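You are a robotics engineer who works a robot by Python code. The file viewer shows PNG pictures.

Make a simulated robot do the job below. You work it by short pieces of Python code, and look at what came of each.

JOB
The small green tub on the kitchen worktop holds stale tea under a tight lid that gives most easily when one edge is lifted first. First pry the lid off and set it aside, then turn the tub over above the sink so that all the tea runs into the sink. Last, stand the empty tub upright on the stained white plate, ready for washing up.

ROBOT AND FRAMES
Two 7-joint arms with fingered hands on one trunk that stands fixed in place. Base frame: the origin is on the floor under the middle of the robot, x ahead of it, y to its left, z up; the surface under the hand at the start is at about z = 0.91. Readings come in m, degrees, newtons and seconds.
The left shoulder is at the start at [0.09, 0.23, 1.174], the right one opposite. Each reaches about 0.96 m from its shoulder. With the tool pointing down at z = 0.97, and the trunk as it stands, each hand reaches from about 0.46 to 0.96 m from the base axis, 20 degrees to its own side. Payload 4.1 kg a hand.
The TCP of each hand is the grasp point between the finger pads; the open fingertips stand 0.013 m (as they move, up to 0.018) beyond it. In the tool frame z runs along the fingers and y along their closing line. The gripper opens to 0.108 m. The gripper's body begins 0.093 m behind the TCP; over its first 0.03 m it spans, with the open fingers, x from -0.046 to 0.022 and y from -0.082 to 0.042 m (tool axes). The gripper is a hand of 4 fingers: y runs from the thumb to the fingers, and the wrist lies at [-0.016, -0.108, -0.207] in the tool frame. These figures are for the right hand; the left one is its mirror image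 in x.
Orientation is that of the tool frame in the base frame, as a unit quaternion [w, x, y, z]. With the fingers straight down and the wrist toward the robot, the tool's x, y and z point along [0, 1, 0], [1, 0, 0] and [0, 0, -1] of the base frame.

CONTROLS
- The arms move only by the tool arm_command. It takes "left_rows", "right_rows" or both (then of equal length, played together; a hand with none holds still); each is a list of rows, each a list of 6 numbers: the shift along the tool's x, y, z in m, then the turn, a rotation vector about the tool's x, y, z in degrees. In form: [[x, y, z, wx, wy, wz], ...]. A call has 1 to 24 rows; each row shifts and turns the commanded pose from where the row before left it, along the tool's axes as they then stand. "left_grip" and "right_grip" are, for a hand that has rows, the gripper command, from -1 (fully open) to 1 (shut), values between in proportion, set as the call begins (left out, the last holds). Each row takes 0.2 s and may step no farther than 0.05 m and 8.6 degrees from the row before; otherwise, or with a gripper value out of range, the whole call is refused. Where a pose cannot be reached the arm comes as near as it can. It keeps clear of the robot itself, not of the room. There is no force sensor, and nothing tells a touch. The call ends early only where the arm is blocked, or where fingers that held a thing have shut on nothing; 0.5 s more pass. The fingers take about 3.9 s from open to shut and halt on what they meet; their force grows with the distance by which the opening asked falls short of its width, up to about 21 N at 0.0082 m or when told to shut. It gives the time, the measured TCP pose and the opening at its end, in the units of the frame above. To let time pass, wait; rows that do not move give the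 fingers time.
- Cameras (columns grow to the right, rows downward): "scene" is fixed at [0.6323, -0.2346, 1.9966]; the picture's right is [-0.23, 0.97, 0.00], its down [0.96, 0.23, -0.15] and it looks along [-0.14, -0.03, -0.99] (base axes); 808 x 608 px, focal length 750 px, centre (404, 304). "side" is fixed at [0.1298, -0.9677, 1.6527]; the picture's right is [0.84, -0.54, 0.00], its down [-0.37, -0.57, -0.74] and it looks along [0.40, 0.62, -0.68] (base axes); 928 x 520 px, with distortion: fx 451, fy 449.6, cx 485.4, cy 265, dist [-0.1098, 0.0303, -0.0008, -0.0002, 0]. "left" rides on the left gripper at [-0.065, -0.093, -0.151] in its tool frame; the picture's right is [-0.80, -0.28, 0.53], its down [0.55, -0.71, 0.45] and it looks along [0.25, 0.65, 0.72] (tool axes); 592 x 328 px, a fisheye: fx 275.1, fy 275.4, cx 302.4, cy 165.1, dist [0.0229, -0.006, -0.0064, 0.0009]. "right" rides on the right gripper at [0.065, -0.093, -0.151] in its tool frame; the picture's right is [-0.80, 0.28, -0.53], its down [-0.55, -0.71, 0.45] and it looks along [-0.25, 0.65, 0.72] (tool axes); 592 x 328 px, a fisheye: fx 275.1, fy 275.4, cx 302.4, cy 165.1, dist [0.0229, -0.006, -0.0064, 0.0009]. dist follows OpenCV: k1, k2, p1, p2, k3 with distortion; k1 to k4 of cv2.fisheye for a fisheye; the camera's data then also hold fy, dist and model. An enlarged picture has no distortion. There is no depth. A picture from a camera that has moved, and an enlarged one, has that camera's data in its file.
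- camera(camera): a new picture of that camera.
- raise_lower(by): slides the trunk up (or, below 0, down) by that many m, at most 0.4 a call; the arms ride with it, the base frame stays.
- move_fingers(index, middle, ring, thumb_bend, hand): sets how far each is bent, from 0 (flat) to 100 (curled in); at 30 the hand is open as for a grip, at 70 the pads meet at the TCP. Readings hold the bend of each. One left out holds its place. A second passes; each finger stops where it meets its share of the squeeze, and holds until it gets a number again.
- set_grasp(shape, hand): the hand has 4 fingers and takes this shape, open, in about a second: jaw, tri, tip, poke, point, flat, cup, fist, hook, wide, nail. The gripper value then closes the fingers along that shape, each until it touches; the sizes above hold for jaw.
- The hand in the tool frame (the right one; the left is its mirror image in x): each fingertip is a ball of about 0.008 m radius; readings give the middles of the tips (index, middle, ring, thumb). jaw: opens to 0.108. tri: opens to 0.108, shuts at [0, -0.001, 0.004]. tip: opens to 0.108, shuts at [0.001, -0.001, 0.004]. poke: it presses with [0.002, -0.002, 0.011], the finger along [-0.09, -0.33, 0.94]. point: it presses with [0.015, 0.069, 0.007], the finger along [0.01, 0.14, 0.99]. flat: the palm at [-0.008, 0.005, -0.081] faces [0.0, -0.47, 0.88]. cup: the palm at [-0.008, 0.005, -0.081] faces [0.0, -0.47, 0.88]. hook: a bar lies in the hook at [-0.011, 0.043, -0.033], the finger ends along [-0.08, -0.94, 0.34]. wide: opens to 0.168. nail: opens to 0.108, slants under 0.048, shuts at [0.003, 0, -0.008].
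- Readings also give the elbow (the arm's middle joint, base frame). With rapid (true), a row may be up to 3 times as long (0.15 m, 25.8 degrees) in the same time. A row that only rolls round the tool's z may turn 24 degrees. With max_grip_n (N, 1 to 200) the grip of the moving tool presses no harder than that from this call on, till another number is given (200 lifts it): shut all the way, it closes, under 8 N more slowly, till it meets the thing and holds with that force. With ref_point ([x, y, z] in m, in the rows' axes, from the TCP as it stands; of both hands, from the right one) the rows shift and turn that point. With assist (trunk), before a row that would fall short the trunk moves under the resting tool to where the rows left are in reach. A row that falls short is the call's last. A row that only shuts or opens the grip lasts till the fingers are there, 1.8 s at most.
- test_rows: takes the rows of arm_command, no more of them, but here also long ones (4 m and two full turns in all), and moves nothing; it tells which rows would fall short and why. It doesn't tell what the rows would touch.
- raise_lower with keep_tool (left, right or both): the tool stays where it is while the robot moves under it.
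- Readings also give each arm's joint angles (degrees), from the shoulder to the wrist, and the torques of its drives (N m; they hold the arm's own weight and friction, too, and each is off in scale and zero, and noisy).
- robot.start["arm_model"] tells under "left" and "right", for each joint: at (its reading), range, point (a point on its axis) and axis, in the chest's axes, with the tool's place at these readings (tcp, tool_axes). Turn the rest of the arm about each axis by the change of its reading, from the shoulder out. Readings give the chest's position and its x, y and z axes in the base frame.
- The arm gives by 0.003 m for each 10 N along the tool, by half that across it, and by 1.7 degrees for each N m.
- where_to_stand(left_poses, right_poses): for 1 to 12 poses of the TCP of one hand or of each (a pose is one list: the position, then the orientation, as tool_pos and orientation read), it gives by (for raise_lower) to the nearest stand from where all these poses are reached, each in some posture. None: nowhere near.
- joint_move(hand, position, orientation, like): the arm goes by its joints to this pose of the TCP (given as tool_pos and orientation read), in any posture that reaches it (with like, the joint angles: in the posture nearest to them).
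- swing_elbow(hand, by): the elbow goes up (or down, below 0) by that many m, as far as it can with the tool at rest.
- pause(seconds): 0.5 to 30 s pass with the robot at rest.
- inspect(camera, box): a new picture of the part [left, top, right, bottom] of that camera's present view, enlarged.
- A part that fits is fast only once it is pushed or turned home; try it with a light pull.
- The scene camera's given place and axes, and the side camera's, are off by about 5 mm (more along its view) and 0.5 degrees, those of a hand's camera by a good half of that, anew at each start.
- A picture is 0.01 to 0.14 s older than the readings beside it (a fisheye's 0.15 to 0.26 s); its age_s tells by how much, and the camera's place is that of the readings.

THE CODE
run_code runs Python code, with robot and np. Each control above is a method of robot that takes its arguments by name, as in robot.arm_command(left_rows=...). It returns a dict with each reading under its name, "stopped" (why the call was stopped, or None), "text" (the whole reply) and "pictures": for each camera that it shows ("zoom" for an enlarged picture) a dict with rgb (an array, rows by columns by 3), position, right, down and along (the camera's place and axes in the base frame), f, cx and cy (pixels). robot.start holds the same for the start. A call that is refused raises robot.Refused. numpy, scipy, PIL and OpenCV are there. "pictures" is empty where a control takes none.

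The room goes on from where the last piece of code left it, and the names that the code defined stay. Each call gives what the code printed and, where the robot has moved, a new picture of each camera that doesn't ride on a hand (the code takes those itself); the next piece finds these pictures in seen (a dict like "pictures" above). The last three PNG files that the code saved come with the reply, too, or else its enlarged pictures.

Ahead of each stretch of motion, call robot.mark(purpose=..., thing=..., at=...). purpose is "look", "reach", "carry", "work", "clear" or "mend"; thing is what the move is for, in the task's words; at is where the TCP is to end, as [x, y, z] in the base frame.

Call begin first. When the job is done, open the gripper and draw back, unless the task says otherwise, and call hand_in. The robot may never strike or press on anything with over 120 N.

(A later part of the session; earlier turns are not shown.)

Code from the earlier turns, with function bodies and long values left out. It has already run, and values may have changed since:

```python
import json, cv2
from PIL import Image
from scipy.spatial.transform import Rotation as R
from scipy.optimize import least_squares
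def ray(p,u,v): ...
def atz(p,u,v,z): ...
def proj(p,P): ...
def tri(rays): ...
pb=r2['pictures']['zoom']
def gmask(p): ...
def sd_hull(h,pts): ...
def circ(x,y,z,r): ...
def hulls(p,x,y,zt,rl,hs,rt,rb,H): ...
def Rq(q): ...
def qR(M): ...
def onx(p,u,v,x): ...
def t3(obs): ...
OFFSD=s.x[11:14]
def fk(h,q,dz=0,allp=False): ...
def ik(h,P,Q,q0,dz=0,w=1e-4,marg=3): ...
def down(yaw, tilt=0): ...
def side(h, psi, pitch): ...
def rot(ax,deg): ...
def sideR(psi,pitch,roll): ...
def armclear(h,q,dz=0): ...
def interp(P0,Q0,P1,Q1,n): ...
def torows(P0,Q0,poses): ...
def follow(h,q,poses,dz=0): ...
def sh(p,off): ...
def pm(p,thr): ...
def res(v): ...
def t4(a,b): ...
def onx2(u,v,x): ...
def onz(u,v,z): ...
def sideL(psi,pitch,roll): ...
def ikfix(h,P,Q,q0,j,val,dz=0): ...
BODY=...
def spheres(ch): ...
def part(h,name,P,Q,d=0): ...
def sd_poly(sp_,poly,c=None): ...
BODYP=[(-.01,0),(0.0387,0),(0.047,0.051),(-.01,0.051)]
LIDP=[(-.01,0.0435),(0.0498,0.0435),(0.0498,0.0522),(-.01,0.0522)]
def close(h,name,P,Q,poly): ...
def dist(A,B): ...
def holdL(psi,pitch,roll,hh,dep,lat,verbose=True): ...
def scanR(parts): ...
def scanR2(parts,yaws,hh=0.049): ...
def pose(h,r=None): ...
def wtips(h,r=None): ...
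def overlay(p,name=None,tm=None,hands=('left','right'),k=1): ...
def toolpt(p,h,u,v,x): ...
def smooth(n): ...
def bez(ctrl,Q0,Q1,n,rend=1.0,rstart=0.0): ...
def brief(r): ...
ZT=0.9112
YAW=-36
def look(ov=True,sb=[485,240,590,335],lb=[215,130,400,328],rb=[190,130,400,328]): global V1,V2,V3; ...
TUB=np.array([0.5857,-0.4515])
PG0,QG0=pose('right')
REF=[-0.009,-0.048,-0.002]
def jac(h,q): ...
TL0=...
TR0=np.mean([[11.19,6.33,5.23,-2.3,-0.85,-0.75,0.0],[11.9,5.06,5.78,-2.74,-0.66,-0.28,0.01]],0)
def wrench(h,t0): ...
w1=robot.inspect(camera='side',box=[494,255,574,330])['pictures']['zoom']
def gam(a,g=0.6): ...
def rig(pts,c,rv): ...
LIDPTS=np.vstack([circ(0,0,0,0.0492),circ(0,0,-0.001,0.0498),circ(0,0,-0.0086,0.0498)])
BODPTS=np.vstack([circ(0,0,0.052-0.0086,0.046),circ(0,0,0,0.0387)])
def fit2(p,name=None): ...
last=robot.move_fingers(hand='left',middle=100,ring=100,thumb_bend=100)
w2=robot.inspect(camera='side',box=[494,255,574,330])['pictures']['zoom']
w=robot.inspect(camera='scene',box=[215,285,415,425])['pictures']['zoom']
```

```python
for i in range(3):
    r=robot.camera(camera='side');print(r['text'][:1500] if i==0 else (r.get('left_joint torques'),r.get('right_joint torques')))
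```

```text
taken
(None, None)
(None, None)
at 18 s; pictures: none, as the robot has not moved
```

```python
robot.mark(purpose='mend',thing='green tub',at=[float(v) for v in PG0+[0.005,-0.002,-0.001]])
d=QG0.T@np.array([np.cos(np.radians(-22)),np.sin(np.radians(-22)),0])
stp=d*0.005/4+[0,0,0.0003]
last=robot.arm_command(right_rows=[[float(stp[0]),float(stp[1]),float(stp[2]),1.4,0,0]]*4,ref_point=REF);brief(last)
def status(name='a.png'):
    print('wrench',wrench('left',TL0),wrench('right',TR0))
    P,Q=pose('right');print('right rel',((QG0.T@(P-PG0))*1e3).round(1),np.degrees(R.from_matrix(QG0.T@Q).as_rotvec()).round(1))
    global w2
    w2=robot.inspect(camera='side',box=[494,255,574,330])['pictures']['zoom'];fit2(w2,name)
status()
```

```text
t 19.7 stopped None
left [0.5893, -0.4489, 0.9398] [0.395, 0.676, 0.443, -0.437] gap 0.1401 fingers [3.0, 43.0, 48.0, 40.0] 
   tips [[-0.0128, 0.1007, -0.0227], [0.0104, 0.0429, 0.006], [0.0288, 0.0367, 0.0012], [0.0055, -0.0511, 0.002]] 
   q [93.9, -6.4, -108.0, 43.6, -81.9, -18.1, -92.8] tq [24.99, 4.97, 9.18, -0.78, 0.63, -1.75, -0.33] elb [0.4316, 0.0547, 1.1253]
right [0.5941, -0.4461, 0.9588] [0.006, 0.891, 0.453, 0.001] gap 0.0922 jaw [41.0, 38.0, 41.0, 33.0] 
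   tips [[0.0084, 0.047, 0.0046], [-0.0102, 0.0492, 0.0051], [-0.0267, 0.047, -0.0002], [-0.0068, -0.0609, 0.0022]] 
   q [-48.9, 138.2, 25.8, 120.4, 57.6, -47.6, 112.6] tq [11.81, 3.96, 5.02, -5.19, -1.41, -1.03, 0.11] elb [0.2284, -0.5109, 1.3588]
chest [0.0058, -0.0024, 1.1438]
wrench [-6.22  2.22  4.52  0.12 -0.05 -0.  ] [ 2.87 -4.84 -0.47  0.18 -0.7   0.29]
right rel [1.9 5.  0.6] [-0.5 -0.   0.1]
lid shift,rise mm, tilt [0.8 1.2] 0.3 body [1.8 1.1] 0.7
at 20 s; pictures: scene, side, a.png
```

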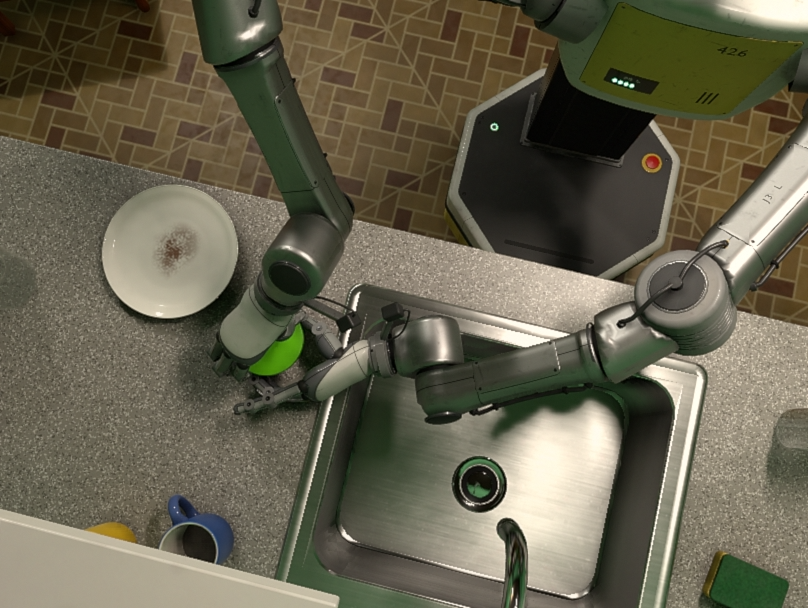

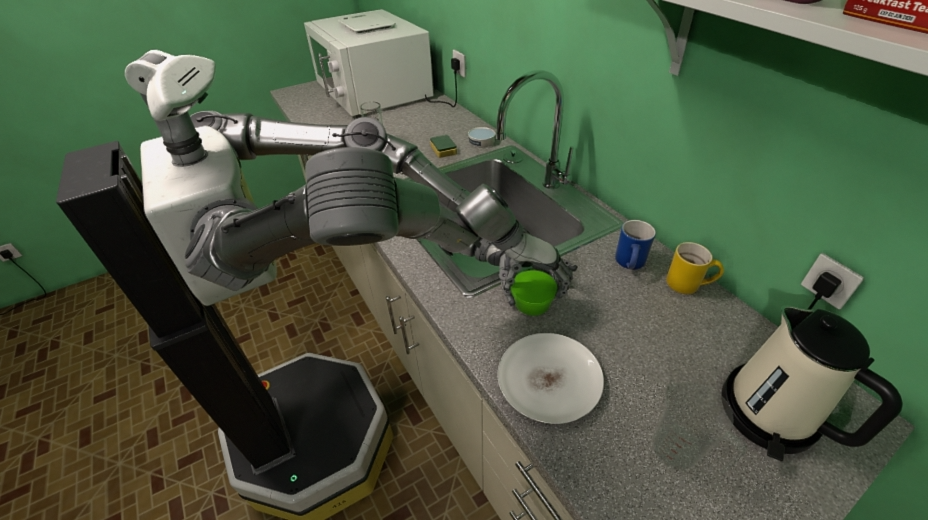

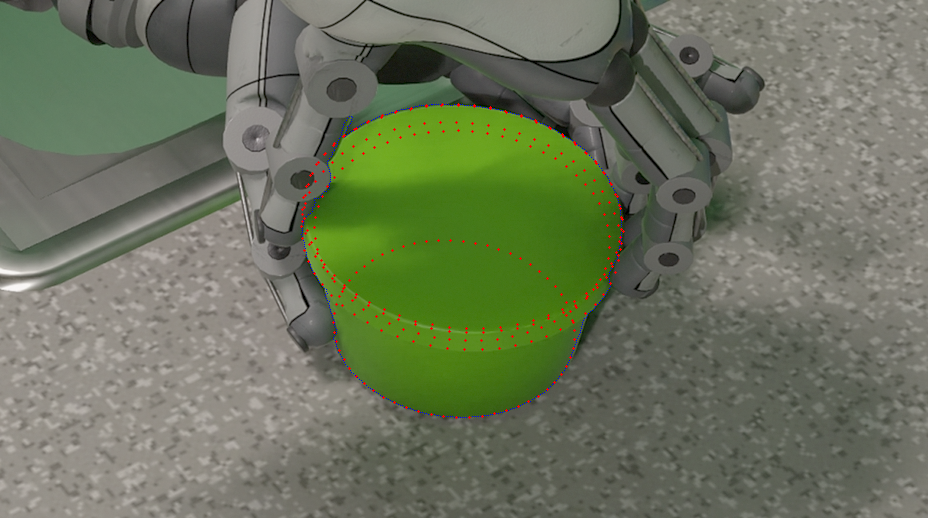

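```python
U=np.array([0.31,0.95,0]);AX=np.array([-0.95,0.31,0])
robot.mark(purpose='work',thing='lid',at=[float(v) for v in PG0+[0.007,-0.002,0.002]])
REF2=[float(v) for v in np.array([-0.010,-0.006,-0.002])-0.028*U]
last=robot.arm_command(right_rows=[[float(v) for v in np.r_[U*0.001,AX*2.5]]]*2,ref_point=REF2);brief(last)
status()
```

```text
t 20.6 stopped None
left [0.5905, -0.4494, 0.9407] [0.399, 0.676, 0.44, -0.435] gap 0.1396 fingers [3.0, 43.0, 48.0, 40.0] 
   tips [[-0.0128, 0.1007, -0.0227], [0.0095, 0.0431, 0.006], [0.0272, 0.0378, 0.0019], [0.0055, -0.0511, 0.002]] 
   q [93.7, -6.4, -107.9, 43.3, -81.8, -18.5, -93.6] tq [22.32, 4.48, 8.14, -0.74, 0.55, -1.02, -0.16] elb [0.4295, 0.0543, 1.1231]
right [0.5953, -0.4443, 0.9618] [0.03, 0.892, 0.451, 0.029] gap 0.0921 jaw [41.0, 38.0, 41.0, 33.0] 
   tips [[0.0093, 0.0473, 0.0054], [-0.0102, 0.0492, 0.0051], [-0.0267, 0.047, -0.0002], [-0.0068, -0.0609, 0.0022]] 
   q [-49.9, 136.2, 26.1, 122.4, 49.6, -49.7, 118.4] tq [13.19, 4.29, 5.84, -6.31, -1.75, -1.74, -0.09] elb [0.2192, -0.5189, 1.3492]
chest [0.0057, -0.0023, 1.1438]
wrench [-4.61  0.77  0.02 -0.27  0.15 -0.04] [ 3.06 -5.45  3.17 -0.16 -0.44  0.25]
right rel [ 4.1  4.9 -2.4] [-4.4  1.6  0.4]
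lid shift,rise mm, tilt [0.6 2.6] 2.8 body [3.9 3.3] 3.7
at 21 s; pictures: scene, side, a.png
```

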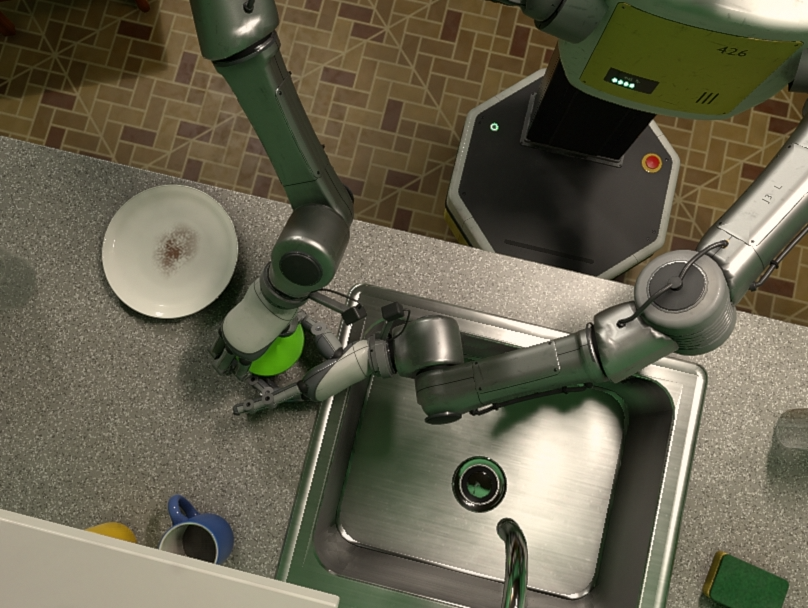

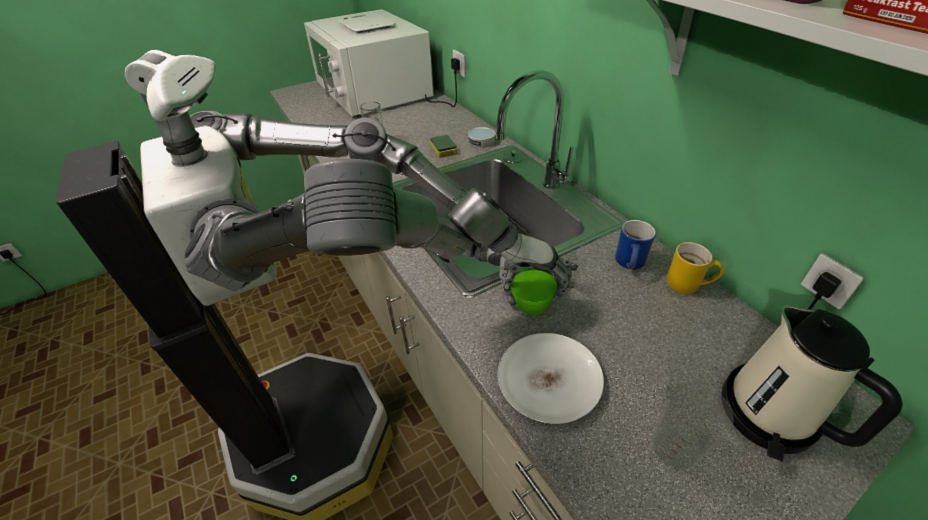

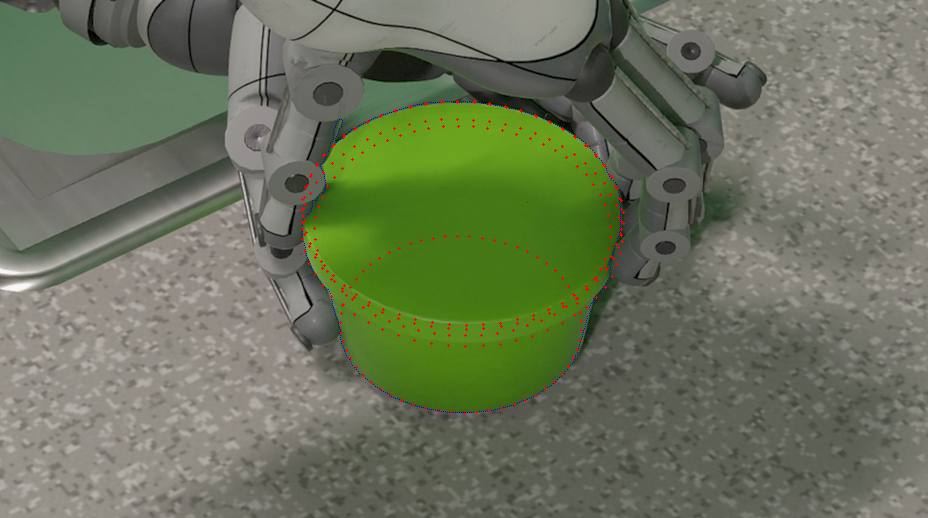

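```python
def turn_about(P,Q,c,ax,deg,n,shift=(0,0,0)):
    return [(c+rot(ax,deg*t)@(P-c)+np.array(shift)*t,rot(ax,deg*t)@Q) for t in np.arange(1,n+1)/n]
P0,Q0=pose('left');c=wtips('left')[3]
lp=turn_about(P0,Q0,c,[0.7,0.71,0],4,2)
robot.mark(purpose='work',thing='lid',at=[float(v) for v in lp[-1][0]])
last=robot.arm_command(left_rows=torows(P0,Q0,lp));brief(last);status();print(wtips('left'),lp[-1][0])
```

```text
t 21.5 stopped None
left [0.5907, -0.4518, 0.9383] [0.374, 0.678, 0.459, -0.436] gap 0.1403 fingers [3.0, 43.0, 48.0, 40.0] 
   tips [[-0.0128, 0.1007, -0.0227], [0.0084, 0.044, 0.0058], [0.0271, 0.0383, 0.0018], [0.0055, -0.0511, 0.002]] 
   q [94.8, -6.4, -106.1, 43.0, -87.9, -13.3, -86.6] tq [21.46, 5.59, 5.98, -0.96, 0.39, 0.29, -0.1] elb [0.4341, 0.0534, 1.1321]
right [0.5949, -0.4466, 0.9614] [0.028, 0.892, 0.451, 0.027] gap 0.0921 jaw [41.0, 38.0, 40.0, 34.0] 
   tips [[0.0093, 0.0473, 0.0054], [-0.0087, 0.0513, 0.004], [-0.0266, 0.0482, 0.0008], [-0.0075, -0.0589, 0.0025]] 
   q [-50.1, 136.4, 26.1, 122.1, 50.1, -49.3, 118.1] tq [12.94, 5.56, 6.57, -5.62, -1.77, -1.36, -0.03] elb [0.2226, -0.517, 1.3503]
chest [0.0054, -0.0023, 1.1439]
wrench [-2.64  2.41 -2.52  0.35  0.59 -0.25] [ 4.71 -2.63  1.77 -0.44 -0.26  0.01]
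right rel [ 2.  6. -2.] [-4.1  1.5  0.4]
lid shift,rise mm, tilt [1.8 1.4] 1.2 body [3.9 2. ] 2.5
[[ 0.6892665  -0.4651218   0.9687433 ]
 [ 0.63265332 -0.4677346   0.93318067]
 [ 0.6319557  -0.45686276  0.91646252]
 [ 0.54284368 -0.43670006  0.92702062]] [ 0.59110872 -0.45000015  0.93760177]
at 22 s; pictures: scene, side, a.png
```

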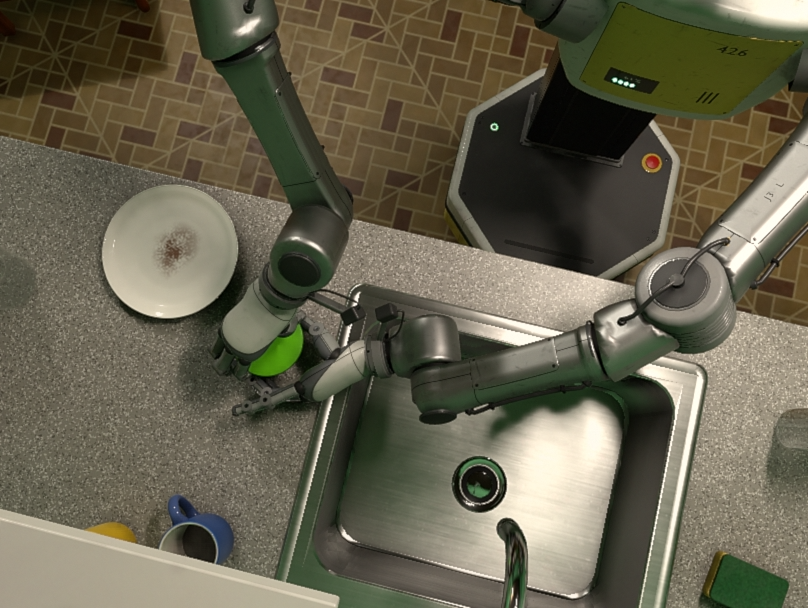

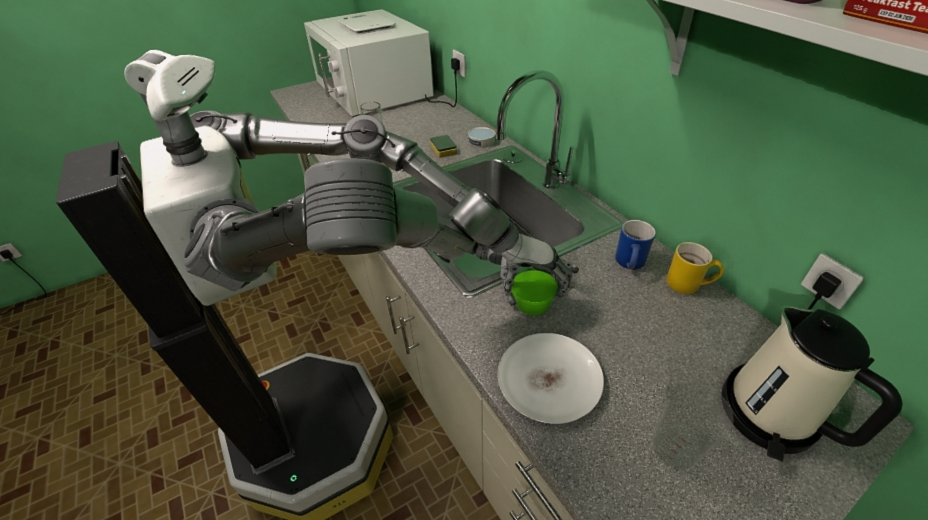

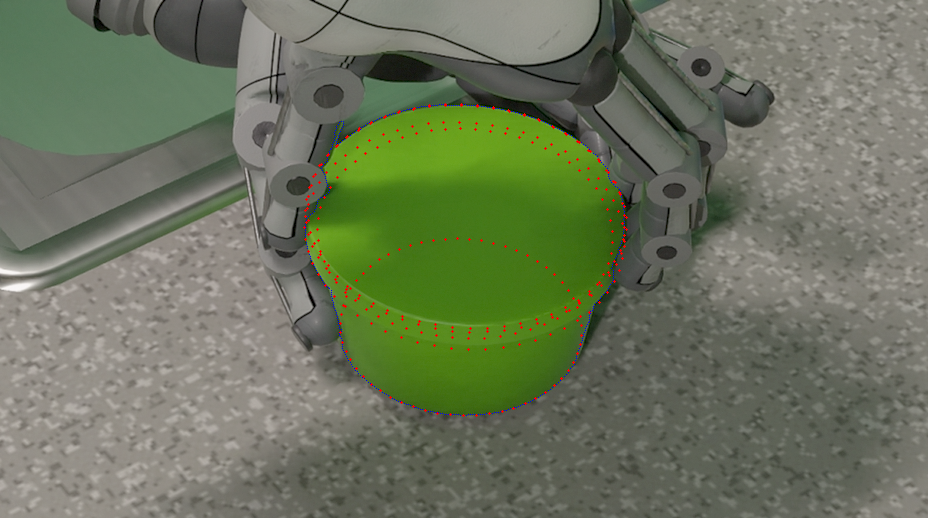

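```python
robot.mark(purpose='work',thing='lid',at=[float(v) for v in pose('right')[0]+[0.001,0,0.003]])
REF2=[float(v) for v in np.array([-0.010,-0.006,-0.002])-0.035*U]
last=robot.arm_command(right_rows=[[float(v) for v in np.r_[U*0.0005,AX*2.25]]]*2,ref_point=REF2);brief(last)
status();
Image.fromarray(gam(robot.inspect(camera='left',box=[230,110,450,328])['pictures']['zoom']['rgb'],.7)).save('b.png')
```

```text
t 22.4 stopped None
left [0.5919, -0.4504, 0.9383] [0.373, 0.677, 0.461, -0.436] gap 0.1372 fingers [3.0, 42.0, 49.0, 42.0] 
   tips [[-0.0128, 0.1007, -0.0227], [0.0075, 0.0436, 0.0063], [0.0283, 0.0357, 0.0023], [0.0049, -0.0484, 0.0019]] 
   q [94.9, -6.3, -106.1, 43.1, -88.0, -13.3, -86.6] tq [21.06, 4.49, 6.6, -0.3, 0.43, -0.06, -0.11] elb [0.4299, 0.0559, 1.1335]
right [0.595, -0.4453, 0.9666] [0.058, 0.888, 0.453, 0.056] gap 0.0921 jaw [41.0, 38.0, 41.0, 33.0] 
   tips [[0.0093, 0.0473, 0.0054], [-0.0085, 0.0497, 0.0043], [-0.0266, 0.0482, 0.0008], [-0.0075, -0.0615, 0.0016]] 
   q [-51.2, 134.6, 26.5, 124.0, 41.8, -52.2, 123.3] tq [12.37, 5.48, 6.04, -5.26, -1.43, -1.77, -0.1] elb [0.2196, -0.5263, 1.3428]
chest [0.0052, -0.0023, 1.1439]
wrench [-4.12  1.72 -2.56  0.09  0.48 -0.11] [ 2.98 -2.68  1.97 -0.59 -0.16 -0.19]
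right rel [ 3.1  5.3 -7.2] [-8.7  2.9 -0. ]
lid shift,rise mm, tilt [1.1 7.6] 6.6 body [7.6 8.4] 7.2
at 22 s; pictures: scene, side, a.png, b.png
```

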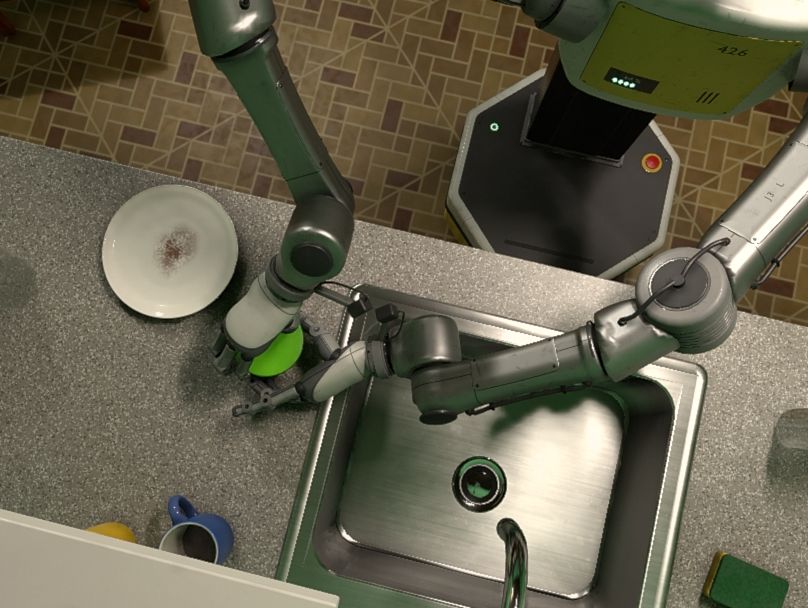

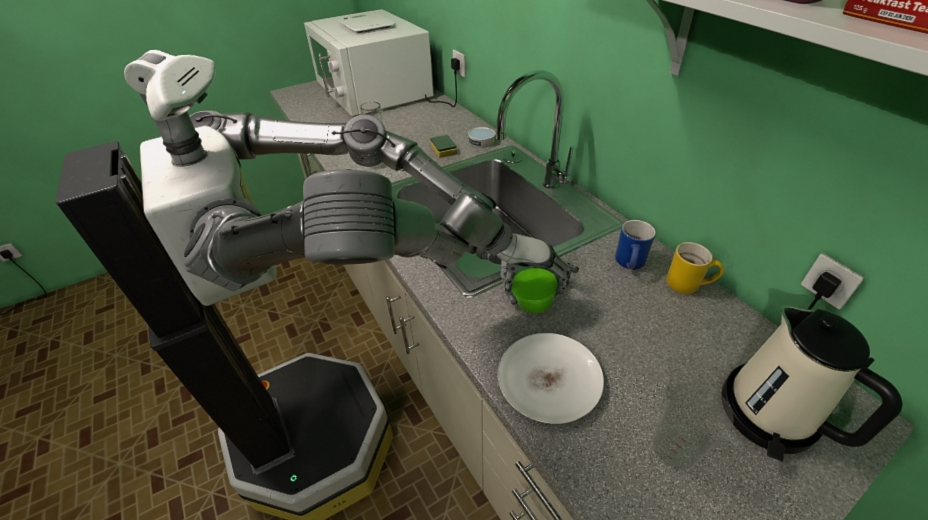

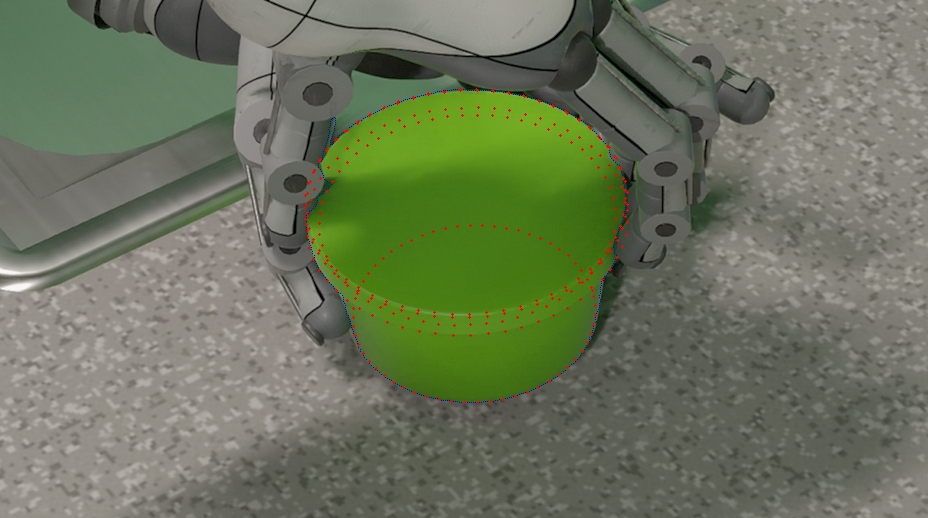

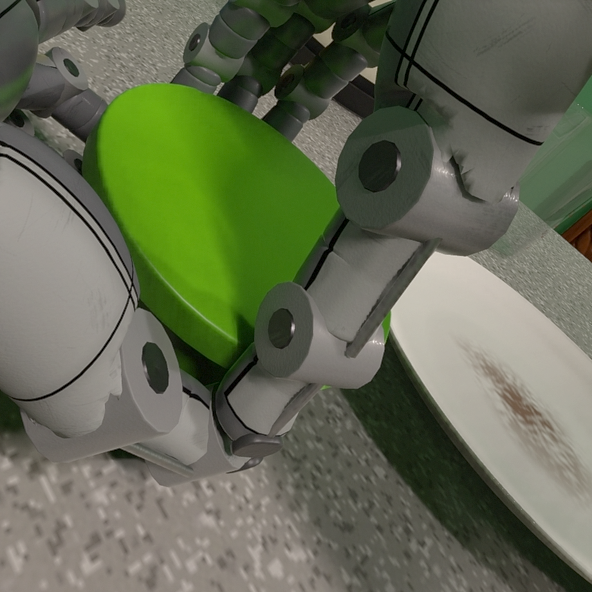

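```python
robot.mark(purpose='mend',thing='green tub',at=[0.62,-0.23,1.06])
last=robot.move_fingers(hand='left',middle=32,ring=35,thumb_bend=28);brief(last);status()
V3=robot.inspect(camera='right',box=[190,130,400,328])['pictures']['zoom'];overlay(V3,'c.png',tm=False,hands=(),k=1.5)
```

```text
t 23.9 stopped None
left [0.5899, -0.4504, 0.937] [0.367, 0.677, 0.461, -0.441] gap 0.1542 fingers [3.0, 32.0, 41.0, 22.0] 
   tips [[-0.0128, 0.1007, -0.0227], [0.0079, 0.0577, 0.0063], [0.0273, 0.0461, 0.0009], [0.0079, -0.0658, -0.0001]] 
   q [95.3, -6.1, -106.5, 43.8, -88.4, -13.2, -85.2] tq [24.05, 6.99, 8.66, -3.23, 0.97, -1.23, -0.14] elb [0.4292, 0.053, 1.1333]
right [0.5969, -0.4463, 0.9647] [0.062, 0.886, 0.455, 0.06] gap 0.0931 jaw [40.0, 37.0, 40.0, 33.0] 
   tips [[0.0093, 0.048, 0.0049], [-0.0081, 0.0523, 0.0033], [-0.0265, 0.0495, 0.0005], [-0.0071, -0.0582, 0.0023]] 
   q [-51.5, 134.4, 26.5, 124.0, 40.4, -52.2, 123.7] tq [11.59, 4.28, 5.47, -1.82, -0.82, -0.66, 0.05] elb [0.2173, -0.5285, 1.3394]
chest [0.0056, -0.0025, 1.1439]
wrench [ 0.05 -1.1   1.75 -0.15  0.13 -0.2 ] [-4.79 -0.6   1.97  0.16 -0.59  0.23]
right rel [ 3.4  7.4 -5.3] [-9.3  3.1 -0.3]
lid shift,rise mm, tilt [4.2 7.9] 9.2 body [13.7  8.6] 10.6
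at 24 s; pictures: scene, side, a.png, c.png
```

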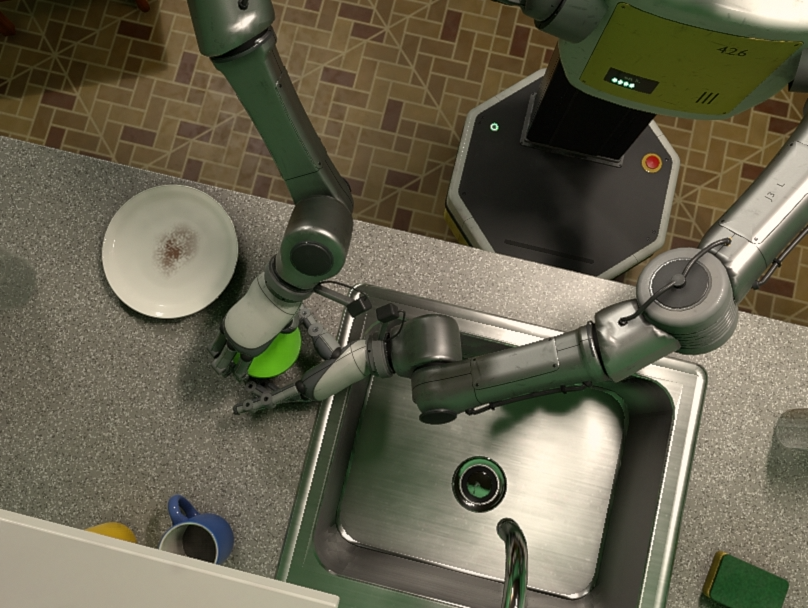

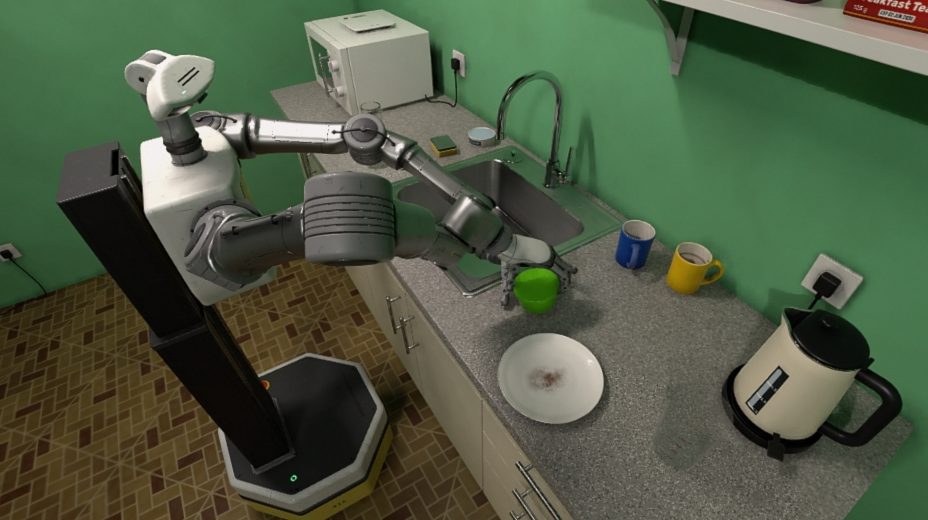

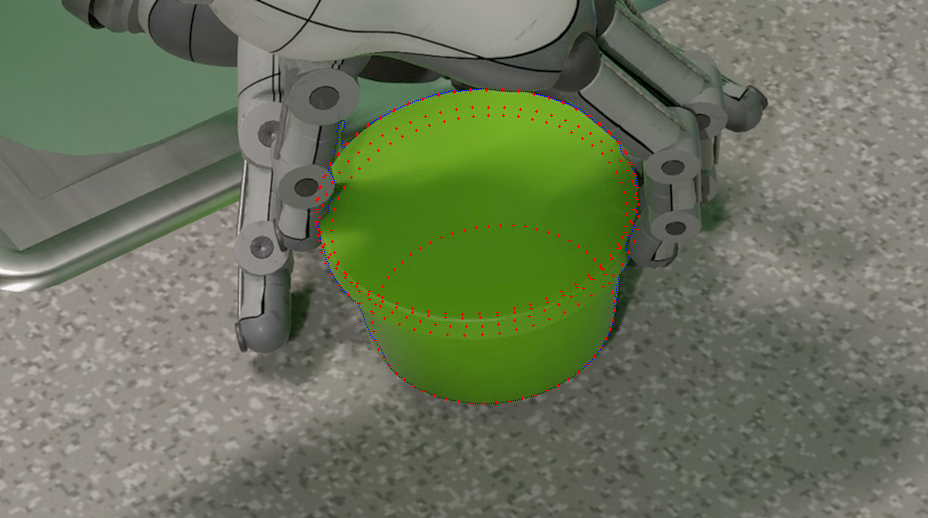

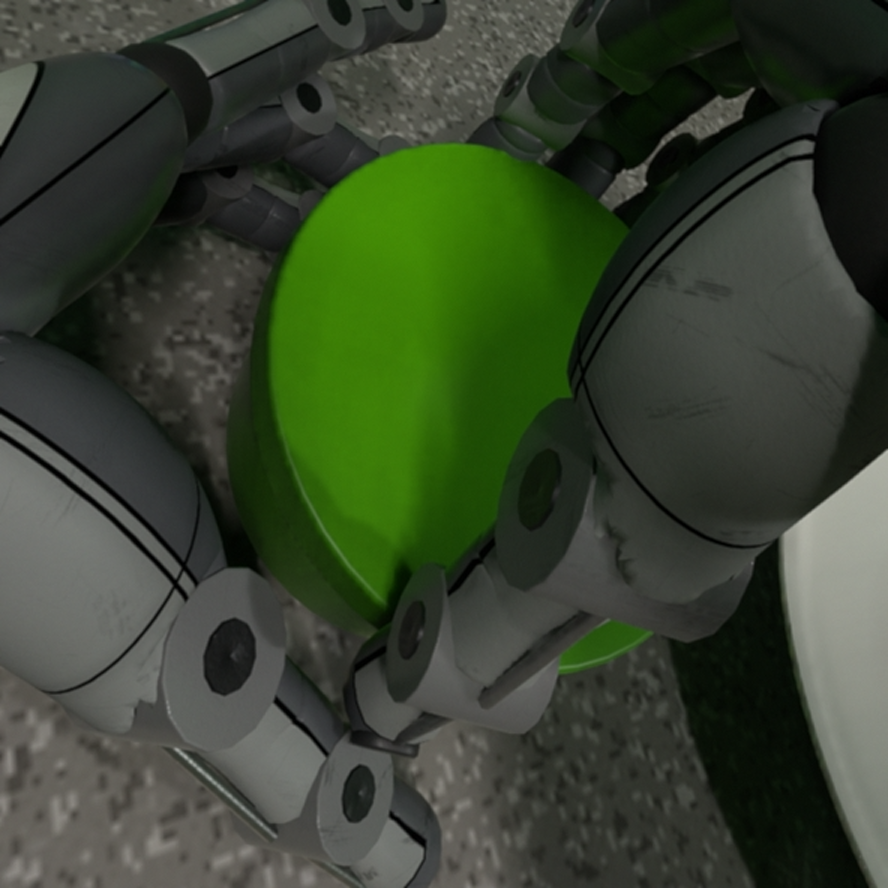

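```python
CL=np.array([-0.008,-0.0015,-0.004])   # lid top centre in right tool frame
P0,Q0=pose('left');P1,Q1=pose('right')
L0=P1+Q1@CL;L1=np.array([0.625,-0.235,1.067]);YAW=8;QR1=down(YAW);PSI=-100;QL1=sideL(PSI,-12,0)
f=np.array([np.cos(np.radians(PSI)),np.sin(np.radians(PSI)),0]);l=np.array([-f[1],f[0],0])
off1=-0.003*f+0.003*l+[0,0,0.039-0.0523];off0=P0-L0
n=14
lidp=bez([L0,L0+[0,0,0.09],L1+[0,-0.09,0],L1],Q1,QR1,n,0.8)
rp=[(P-Q@CL,Q) for P,Q in lidp]
offs=bez([off0,off0+[0.004,0.012,-0.012],off1+[0.003,0.012,-0.03],off1],Q0,QL1,n,0.9,0.15)
lp=[(a[0]+b[0],b[1]) for a,b in zip(lidp,offs)]
print(off0,off1)
ol=follow('left',np.array(last['left_joint angles']),lp);orr=follow('right',np.array(last['right_joint angles']),rp)
TUB_=TUB.copy();ZT_=ZT
for i in range(n):
    TUB=lidp[i][0][:2];ZT=lidp[i][0][2]-0.0523
    A=np.vstack([part('left','middle',*lp[i],0.003),part('left','ring',*lp[i],0.008),part('left','thumb',*lp[i],-0.004)]+[part('left',k,*lp[i]) for k in BODY])
    B=np.vstack([part('right',k,*rp[i],d) for k,d in(('index',.012),('middle',.01),('ring',.013),('thumb',.003))]+[part('right',k,*rp[i]) for k in BODY if k!='flatindex'])
    print(i,'hands',round(dist(A,B)*1e3),'tub',round(min(sd_poly(A,LIDP).min(),sd_poly(A,BODYP).min())*1e3),'low',round(((A[:,2]-A[:,3]).min()-ZT_)*1e3),ol[i][0].round(),round(ol[i][1],3),armclear('left',ol[i][0])['j56'],armclear('left',ol[i][0])['wrist'],orr[i][0].round())
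TUB=TUB_;ZT=ZT_
lr=torows(P0,Q0,lp);rr_=torows(P1,Q1,rp)
print(robot.test_rows(left_rows=lr,right_rows=rr_)['text'])
```

```text
[-0.00052162  0.00132486 -0.03099417] [ 0.00347537  0.00243348 -0.0133    ]
0 hands 2 tub 10 low 6 [  98.   -7. -109.   42.  -91.  -14.  -78.] 0.0 [ 0.6   -0.208  1.023] [ 0.545 -0.223  0.992] [-50. 134.  26. 123.  42. -50. 120.]
1 hands 7 tub 10 low 18 [  98.   -5. -108.   44.  -90.  -13.  -79.] 0.0 [ 0.602 -0.203  1.033] [ 0.546 -0.219  1.004] [-47. 133.  26. 123.  45. -48. 114.]
2 hands 12 tub 11 low 30 [  98.   -3. -107.   47.  -89.  -13.  -82.] 0.0 [ 0.605 -0.193  1.04 ] [ 0.548 -0.21   1.014] [-44. 132.  25. 123.  48. -46. 108.]
3 hands 17 tub 11 low 41 [  96.   -0. -104.   50.  -84.  -15.  -88.] 0.0 [ 0.609 -0.176  1.033] [ 0.55  -0.197  1.015] [-42. 132.  25. 123.  52. -44. 102.]
4 hands 22 tub 12 low 52 [  95.    3. -103.   54.  -81.  -17.  -92.] 0.0 [ 0.612 -0.157  1.025] [ 0.552 -0.18   1.015] [-39. 133.  25. 123.  56. -41.  96.]
5 hands 25 tub 13 low 58 [  93.    6. -101.   57.  -79.  -20.  -94.] 0.0 [ 0.614 -0.135  1.017] [ 0.554 -0.16   1.013] [-38. 135.  26. 122.  61. -38.  91.]
6 hands 25 tub 13 low 54 [  91.    9. -100.   61.  -78.  -23.  -95.] 0.0 [ 0.616 -0.113  1.01 ] [ 0.556 -0.139  1.009] [-37. 137.  26. 122.  66. -36.  85.]
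7 hands 23 tub 13 low 49 [ 89.  12. -99.  64. -78. -25. -95.] 0.0 [ 0.618 -0.09   1.002] [ 0.558 -0.116  1.004] [-37. 140.  28. 121.  71. -33.  80.]
8 hands 20 tub 12 low 44 [ 87.  15. -99.  67. -78. -28. -94.] 0.0 [ 0.618 -0.067  0.994] [ 0.559 -0.095  0.999] [-37. 143.  29. 120.  76. -31.  74.]
9 hands 17 tub 10 low 39 [ 86.  18. -98.  70. -78. -31. -93.] 0.0 [ 0.618 -0.047  0.988] [ 0.559 -0.074  0.994] [-39. 144.  35. 119.  81. -31.  68.]
10 hands 15 tub 9 low 35 [ 84.  20. -97.  72. -78. -33. -92.] 0.0 [ 0.616 -0.029  0.981] [ 0.558 -0.057  0.99 ] [-44. 144.  41. 118.  83. -34.  65.]
11 hands 12 tub 7 low 31 [ 83.  22. -97.  74. -79. -35. -92.] 0.0 [ 0.614 -0.014  0.977] [ 0.556 -0.042  0.986] [-48. 144.  48. 118.  81. -38.  67.]
12 hands 7 tub 6 low 36 [ 83.  25. -97.  76. -79. -35. -91.] 0.0 [0.614 0.    0.981] [ 0.557 -0.028  0.991] [-52. 144.  54. 118.  79. -42.  69.]
13 hands 4 tub 5 low 40 [ 83.  26. -97.  78. -79. -35. -91.] 0.0 [0.614 0.011 0.985] [ 0.556 -0.018  0.995] [-56. 144.  60. 118.  78. -45.  70.]
every row is in reach
left fingertips at the last pose, as now bent (base frame): [[0.729, -0.224, 1.061], [0.682, -0.249, 1.048], [0.67, -0.247, 1.028], [0.561, -0.222, 1.047]]
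right fingertips at the last pose, as now bent (base frame): [[0.673, -0.213, 1.058], [0.679, -0.23, 1.059], [0.679, -0.248, 1.062], [0.57, -0.243, 1.061]]
at 24 s; pictures: scene, side
```

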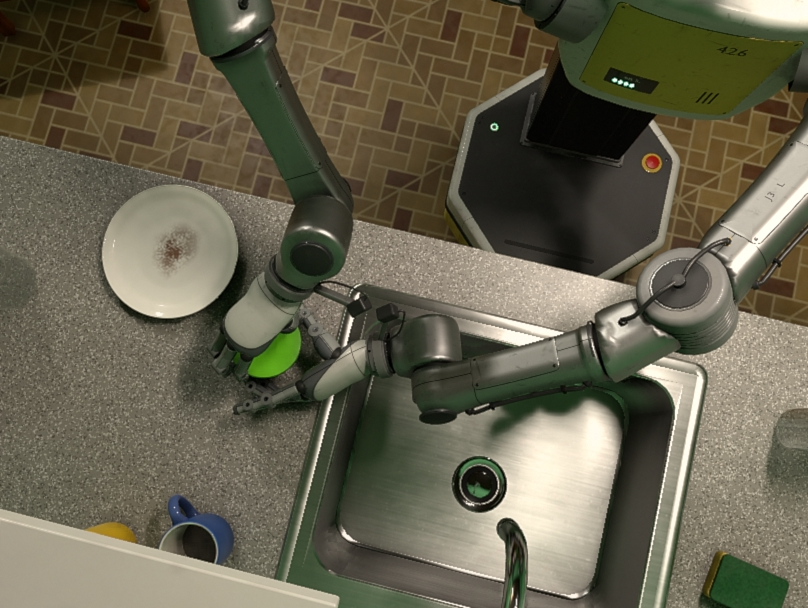

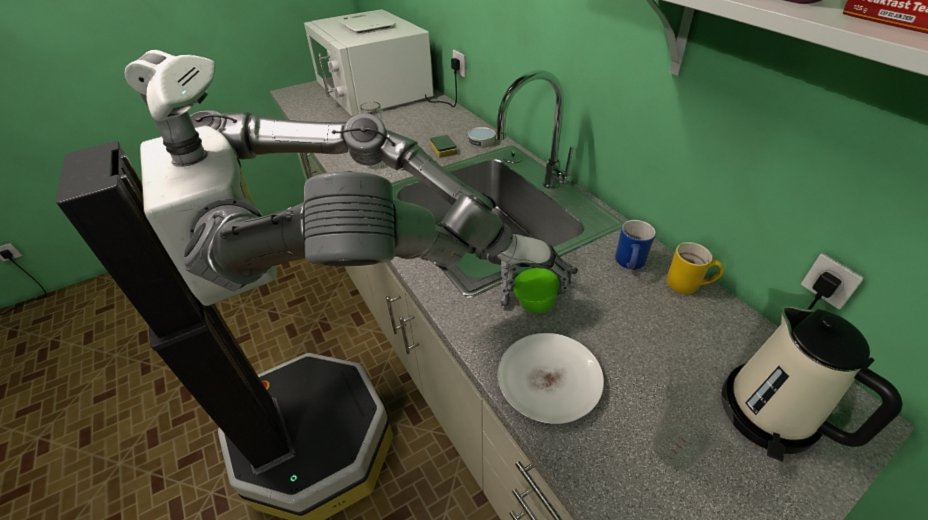

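```python
gz=sh(robot.inspect(camera='side',box=[330,80,430,170])['pictures']['zoom'],OFFSD)
im=gz['rgb'].copy()
for z in(1.02,1.05,1.08):
    for u,v in proj(gz,circ(0.53,0.309,z,0.03))[::3]: cv2.circle(im,(int(u),int(v)),1,(255,0,0),-1)
Image.fromarray(im).save('a.png')
def glassclear(q,dz=0,top=1.06):
    a=armclear('left',q,dz);pts=np.array([a['elbow']+(a['j56']-a['elbow'])*t for t in np.linspace(0,1,15)]);rad=np.interp(np.linspace(0,1,15),[0,.3,1],[.072,.047,.045])
    dr=np.maximum(np.linalg.norm(pts[:,:2]-[0.53,0.309],axis=1)-0.033,0);dzz=np.maximum(pts[:,2]-top,0)
    return round((np.hypot(dr,dzz)-rad).min(),3)
for j3 in(-120,-105,-90,-75,-60):
    q,e=ikfix('left',*lp[-1],ol[-1][0],2,j3);print(q.round(),round(e,4),armclear('left',q),glassclear(q))
print(robot.test_rows(left_rows=lr+[[0]*6]*3,right_rows=rr_+[[0,0.002,-0.004,-5,-1,0]]*3)['text'][:200])
```

```text
[  98.   22. -120.   78.  -65.  -52.  -83.] 0.0 {'elbow': array([0.474, 0.225, 1.206]), 'j56': array([0.614, 0.012, 0.994]), 'wrist': array([ 0.556, -0.018,  0.995])} 0.085
[  89.   25. -105.   78.  -74.  -41.  -89.] 0.0 {'elbow': array([0.475, 0.262, 1.155]), 'j56': array([0.614, 0.011, 0.988]), 'wrist': array([ 0.556, -0.018,  0.995])} 0.029
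[ 79.  26. -90.  78. -83. -30. -93.] 0.0 {'elbow': array([0.467, 0.285, 1.099]), 'j56': array([0.614, 0.01 , 0.984]), 'wrist': array([ 0.556, -0.018,  0.995])} -0.02
[ 70.  25. -75.  78. -95. -19. -93.] 0.0 {'elbow': array([0.453, 0.294, 1.043]), 'j56': array([0.614, 0.01 , 0.983]), 'wrist': array([ 0.556, -0.018,  0.995])} -0.027
[  62.   22.  -60.   79. -118.   -7.  -81.] 0.0 {'elbow': array([0.435, 0.292, 0.996]), 'j56': array([0.614, 0.013, 0.997]), 'wrist': array([ 0.556, -0.018,  0.995])} -0.009
every row is in reach
left fingertips at the last pose, as now bent (base frame): [[0.729, -0.224, 1.061], [0.682, -0.249, 1.048], [0.67, -0.247, 1.028], [0.561, -0.222, 1.047]]
right fingertips at th
at 24 s; pictures: scene, side, a.png
```

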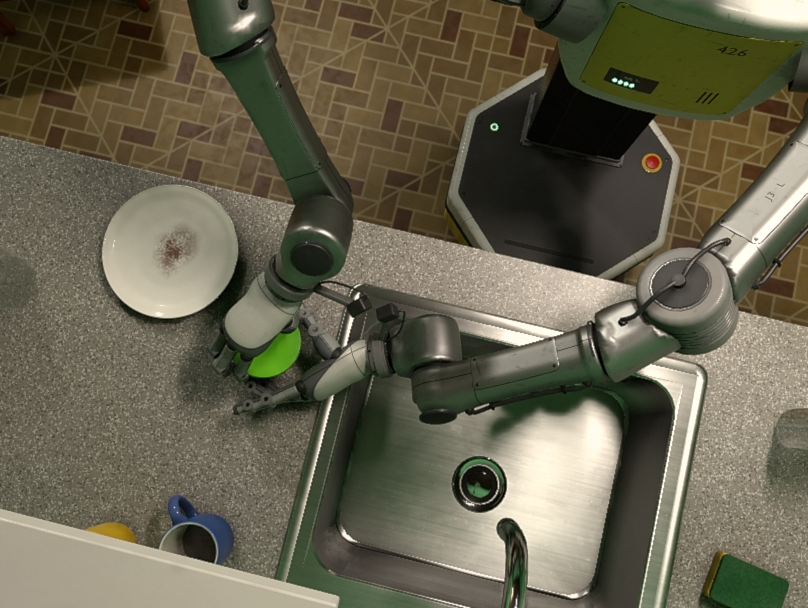

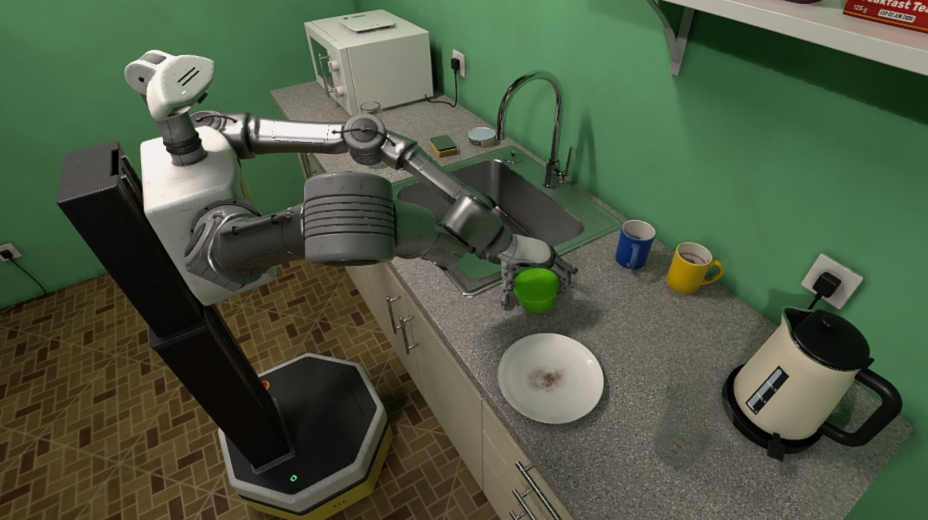

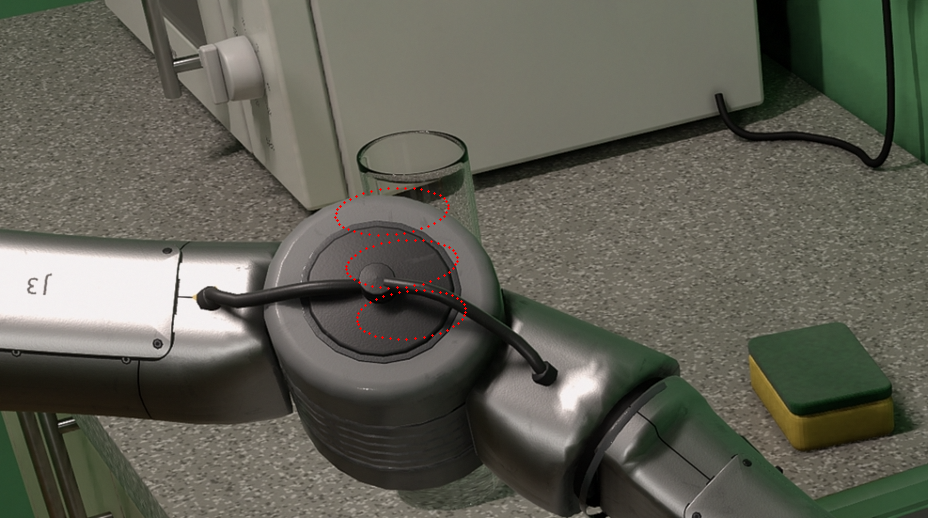

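```python
L1=np.array([0.625,-0.255,1.095])
n=14
lidp=bez([L0,L0+[0,0,0.10],L1+[0,-0.08,0],L1],Q1,QR1,n,0.8)
rp=[(P-Q@CL,Q) for P,Q in lidp]
offs=bez([off0,off0+[0.004,0.012,-0.012],off1+[0.003,0.012,-0.03],off1+[0.002,0,-0.001]],Q0,QL1,n,0.9,0.15)
lp=[(a[0]+b[0],b[1]) for a,b in zip(lidp,offs)]
lr=torows(P0,Q0,lp);rr_=torows(P1,Q1,rp)
t=robot.test_rows(left_rows=lr,right_rows=rr_)['text'];print(t[:100])
for k in(9,13):
  print(k,[(j3,glassclear(ikfix('left',*lp[k],ol[k][0],2,j3)[0])) for j3 in(-105,-90,-75,-60)])
if 'every row' in t:
    robot.mark(purpose='mend',thing='green tub',at=[float(v) for v in rp[-1][0]])
    last=robot.arm_command(left_rows=lr[:10],right_rows=rr_[:10]);brief(last)
    print(glassclear(last['left_joint angles']),lp[9][0],rp[9][0])
```

```text
every row is in reach
left fingertips at the last pose, as now bent (base frame): [[0.731, -0.245, 1
9 [(-105, np.float64(0.069)), (-90, np.float64(0.019)), (-75, np.float64(0.002)), (-60, np.float64(0.012))]
13 [(-105, np.float64(0.052)), (-90, np.float64(-0.004)), (-75, np.float64(-0.027)), (-60, np.float64(-0.01))]
t 27.1 stopped None
left [0.6241, -0.3082, 1.0589] [-0.478, -0.521, -0.418, 0.57] gap 0.1515 fingers [3.0, 32.0, 35.0, 22.0] 
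   tips [[-0.0128, 0.1007, -0.0227], [0.0097, 0.0586, 0.0036], [0.0269, 0.0558, -0.0005], [0.0083, -0.0626, 0.0003]] 
   q [79.6, 18.0, -84.6, 71.5, -80.8, -21.0, -101.7] tq [25.59, 5.35, 11.9, 0.99, 0.79, -0.88, -0.31] elb [0.4671, 0.2302, 1.0926]
right [0.6234, -0.311, 1.0859] [0.006, 0.673, 0.74, 0.005] gap 0.0922 jaw [40.0, 37.0, 40.0, 33.0] 
   tips [[0.0086, 0.0492, 0.0041], [-0.0081, 0.0523, 0.0033], [-0.0265, 0.0495, 0.0005], [-0.0071, -0.0582, 0.0023]] 
   q [-41.5, 138.6, 42.9, 117.9, 85.3, -38.9, 61.2] tq [12.41, 4.16, 7.15, -3.76, -1.06, 0.75, 0.14] elb [0.2181, -0.4933, 1.3849]
chest [0.0058, -0.003, 1.1461]
0.001 [ 0.62544725 -0.30847932  1.05915038] [ 0.62063852 -0.30924198  1.08561351]
at 27 s; pictures: scene, side
```

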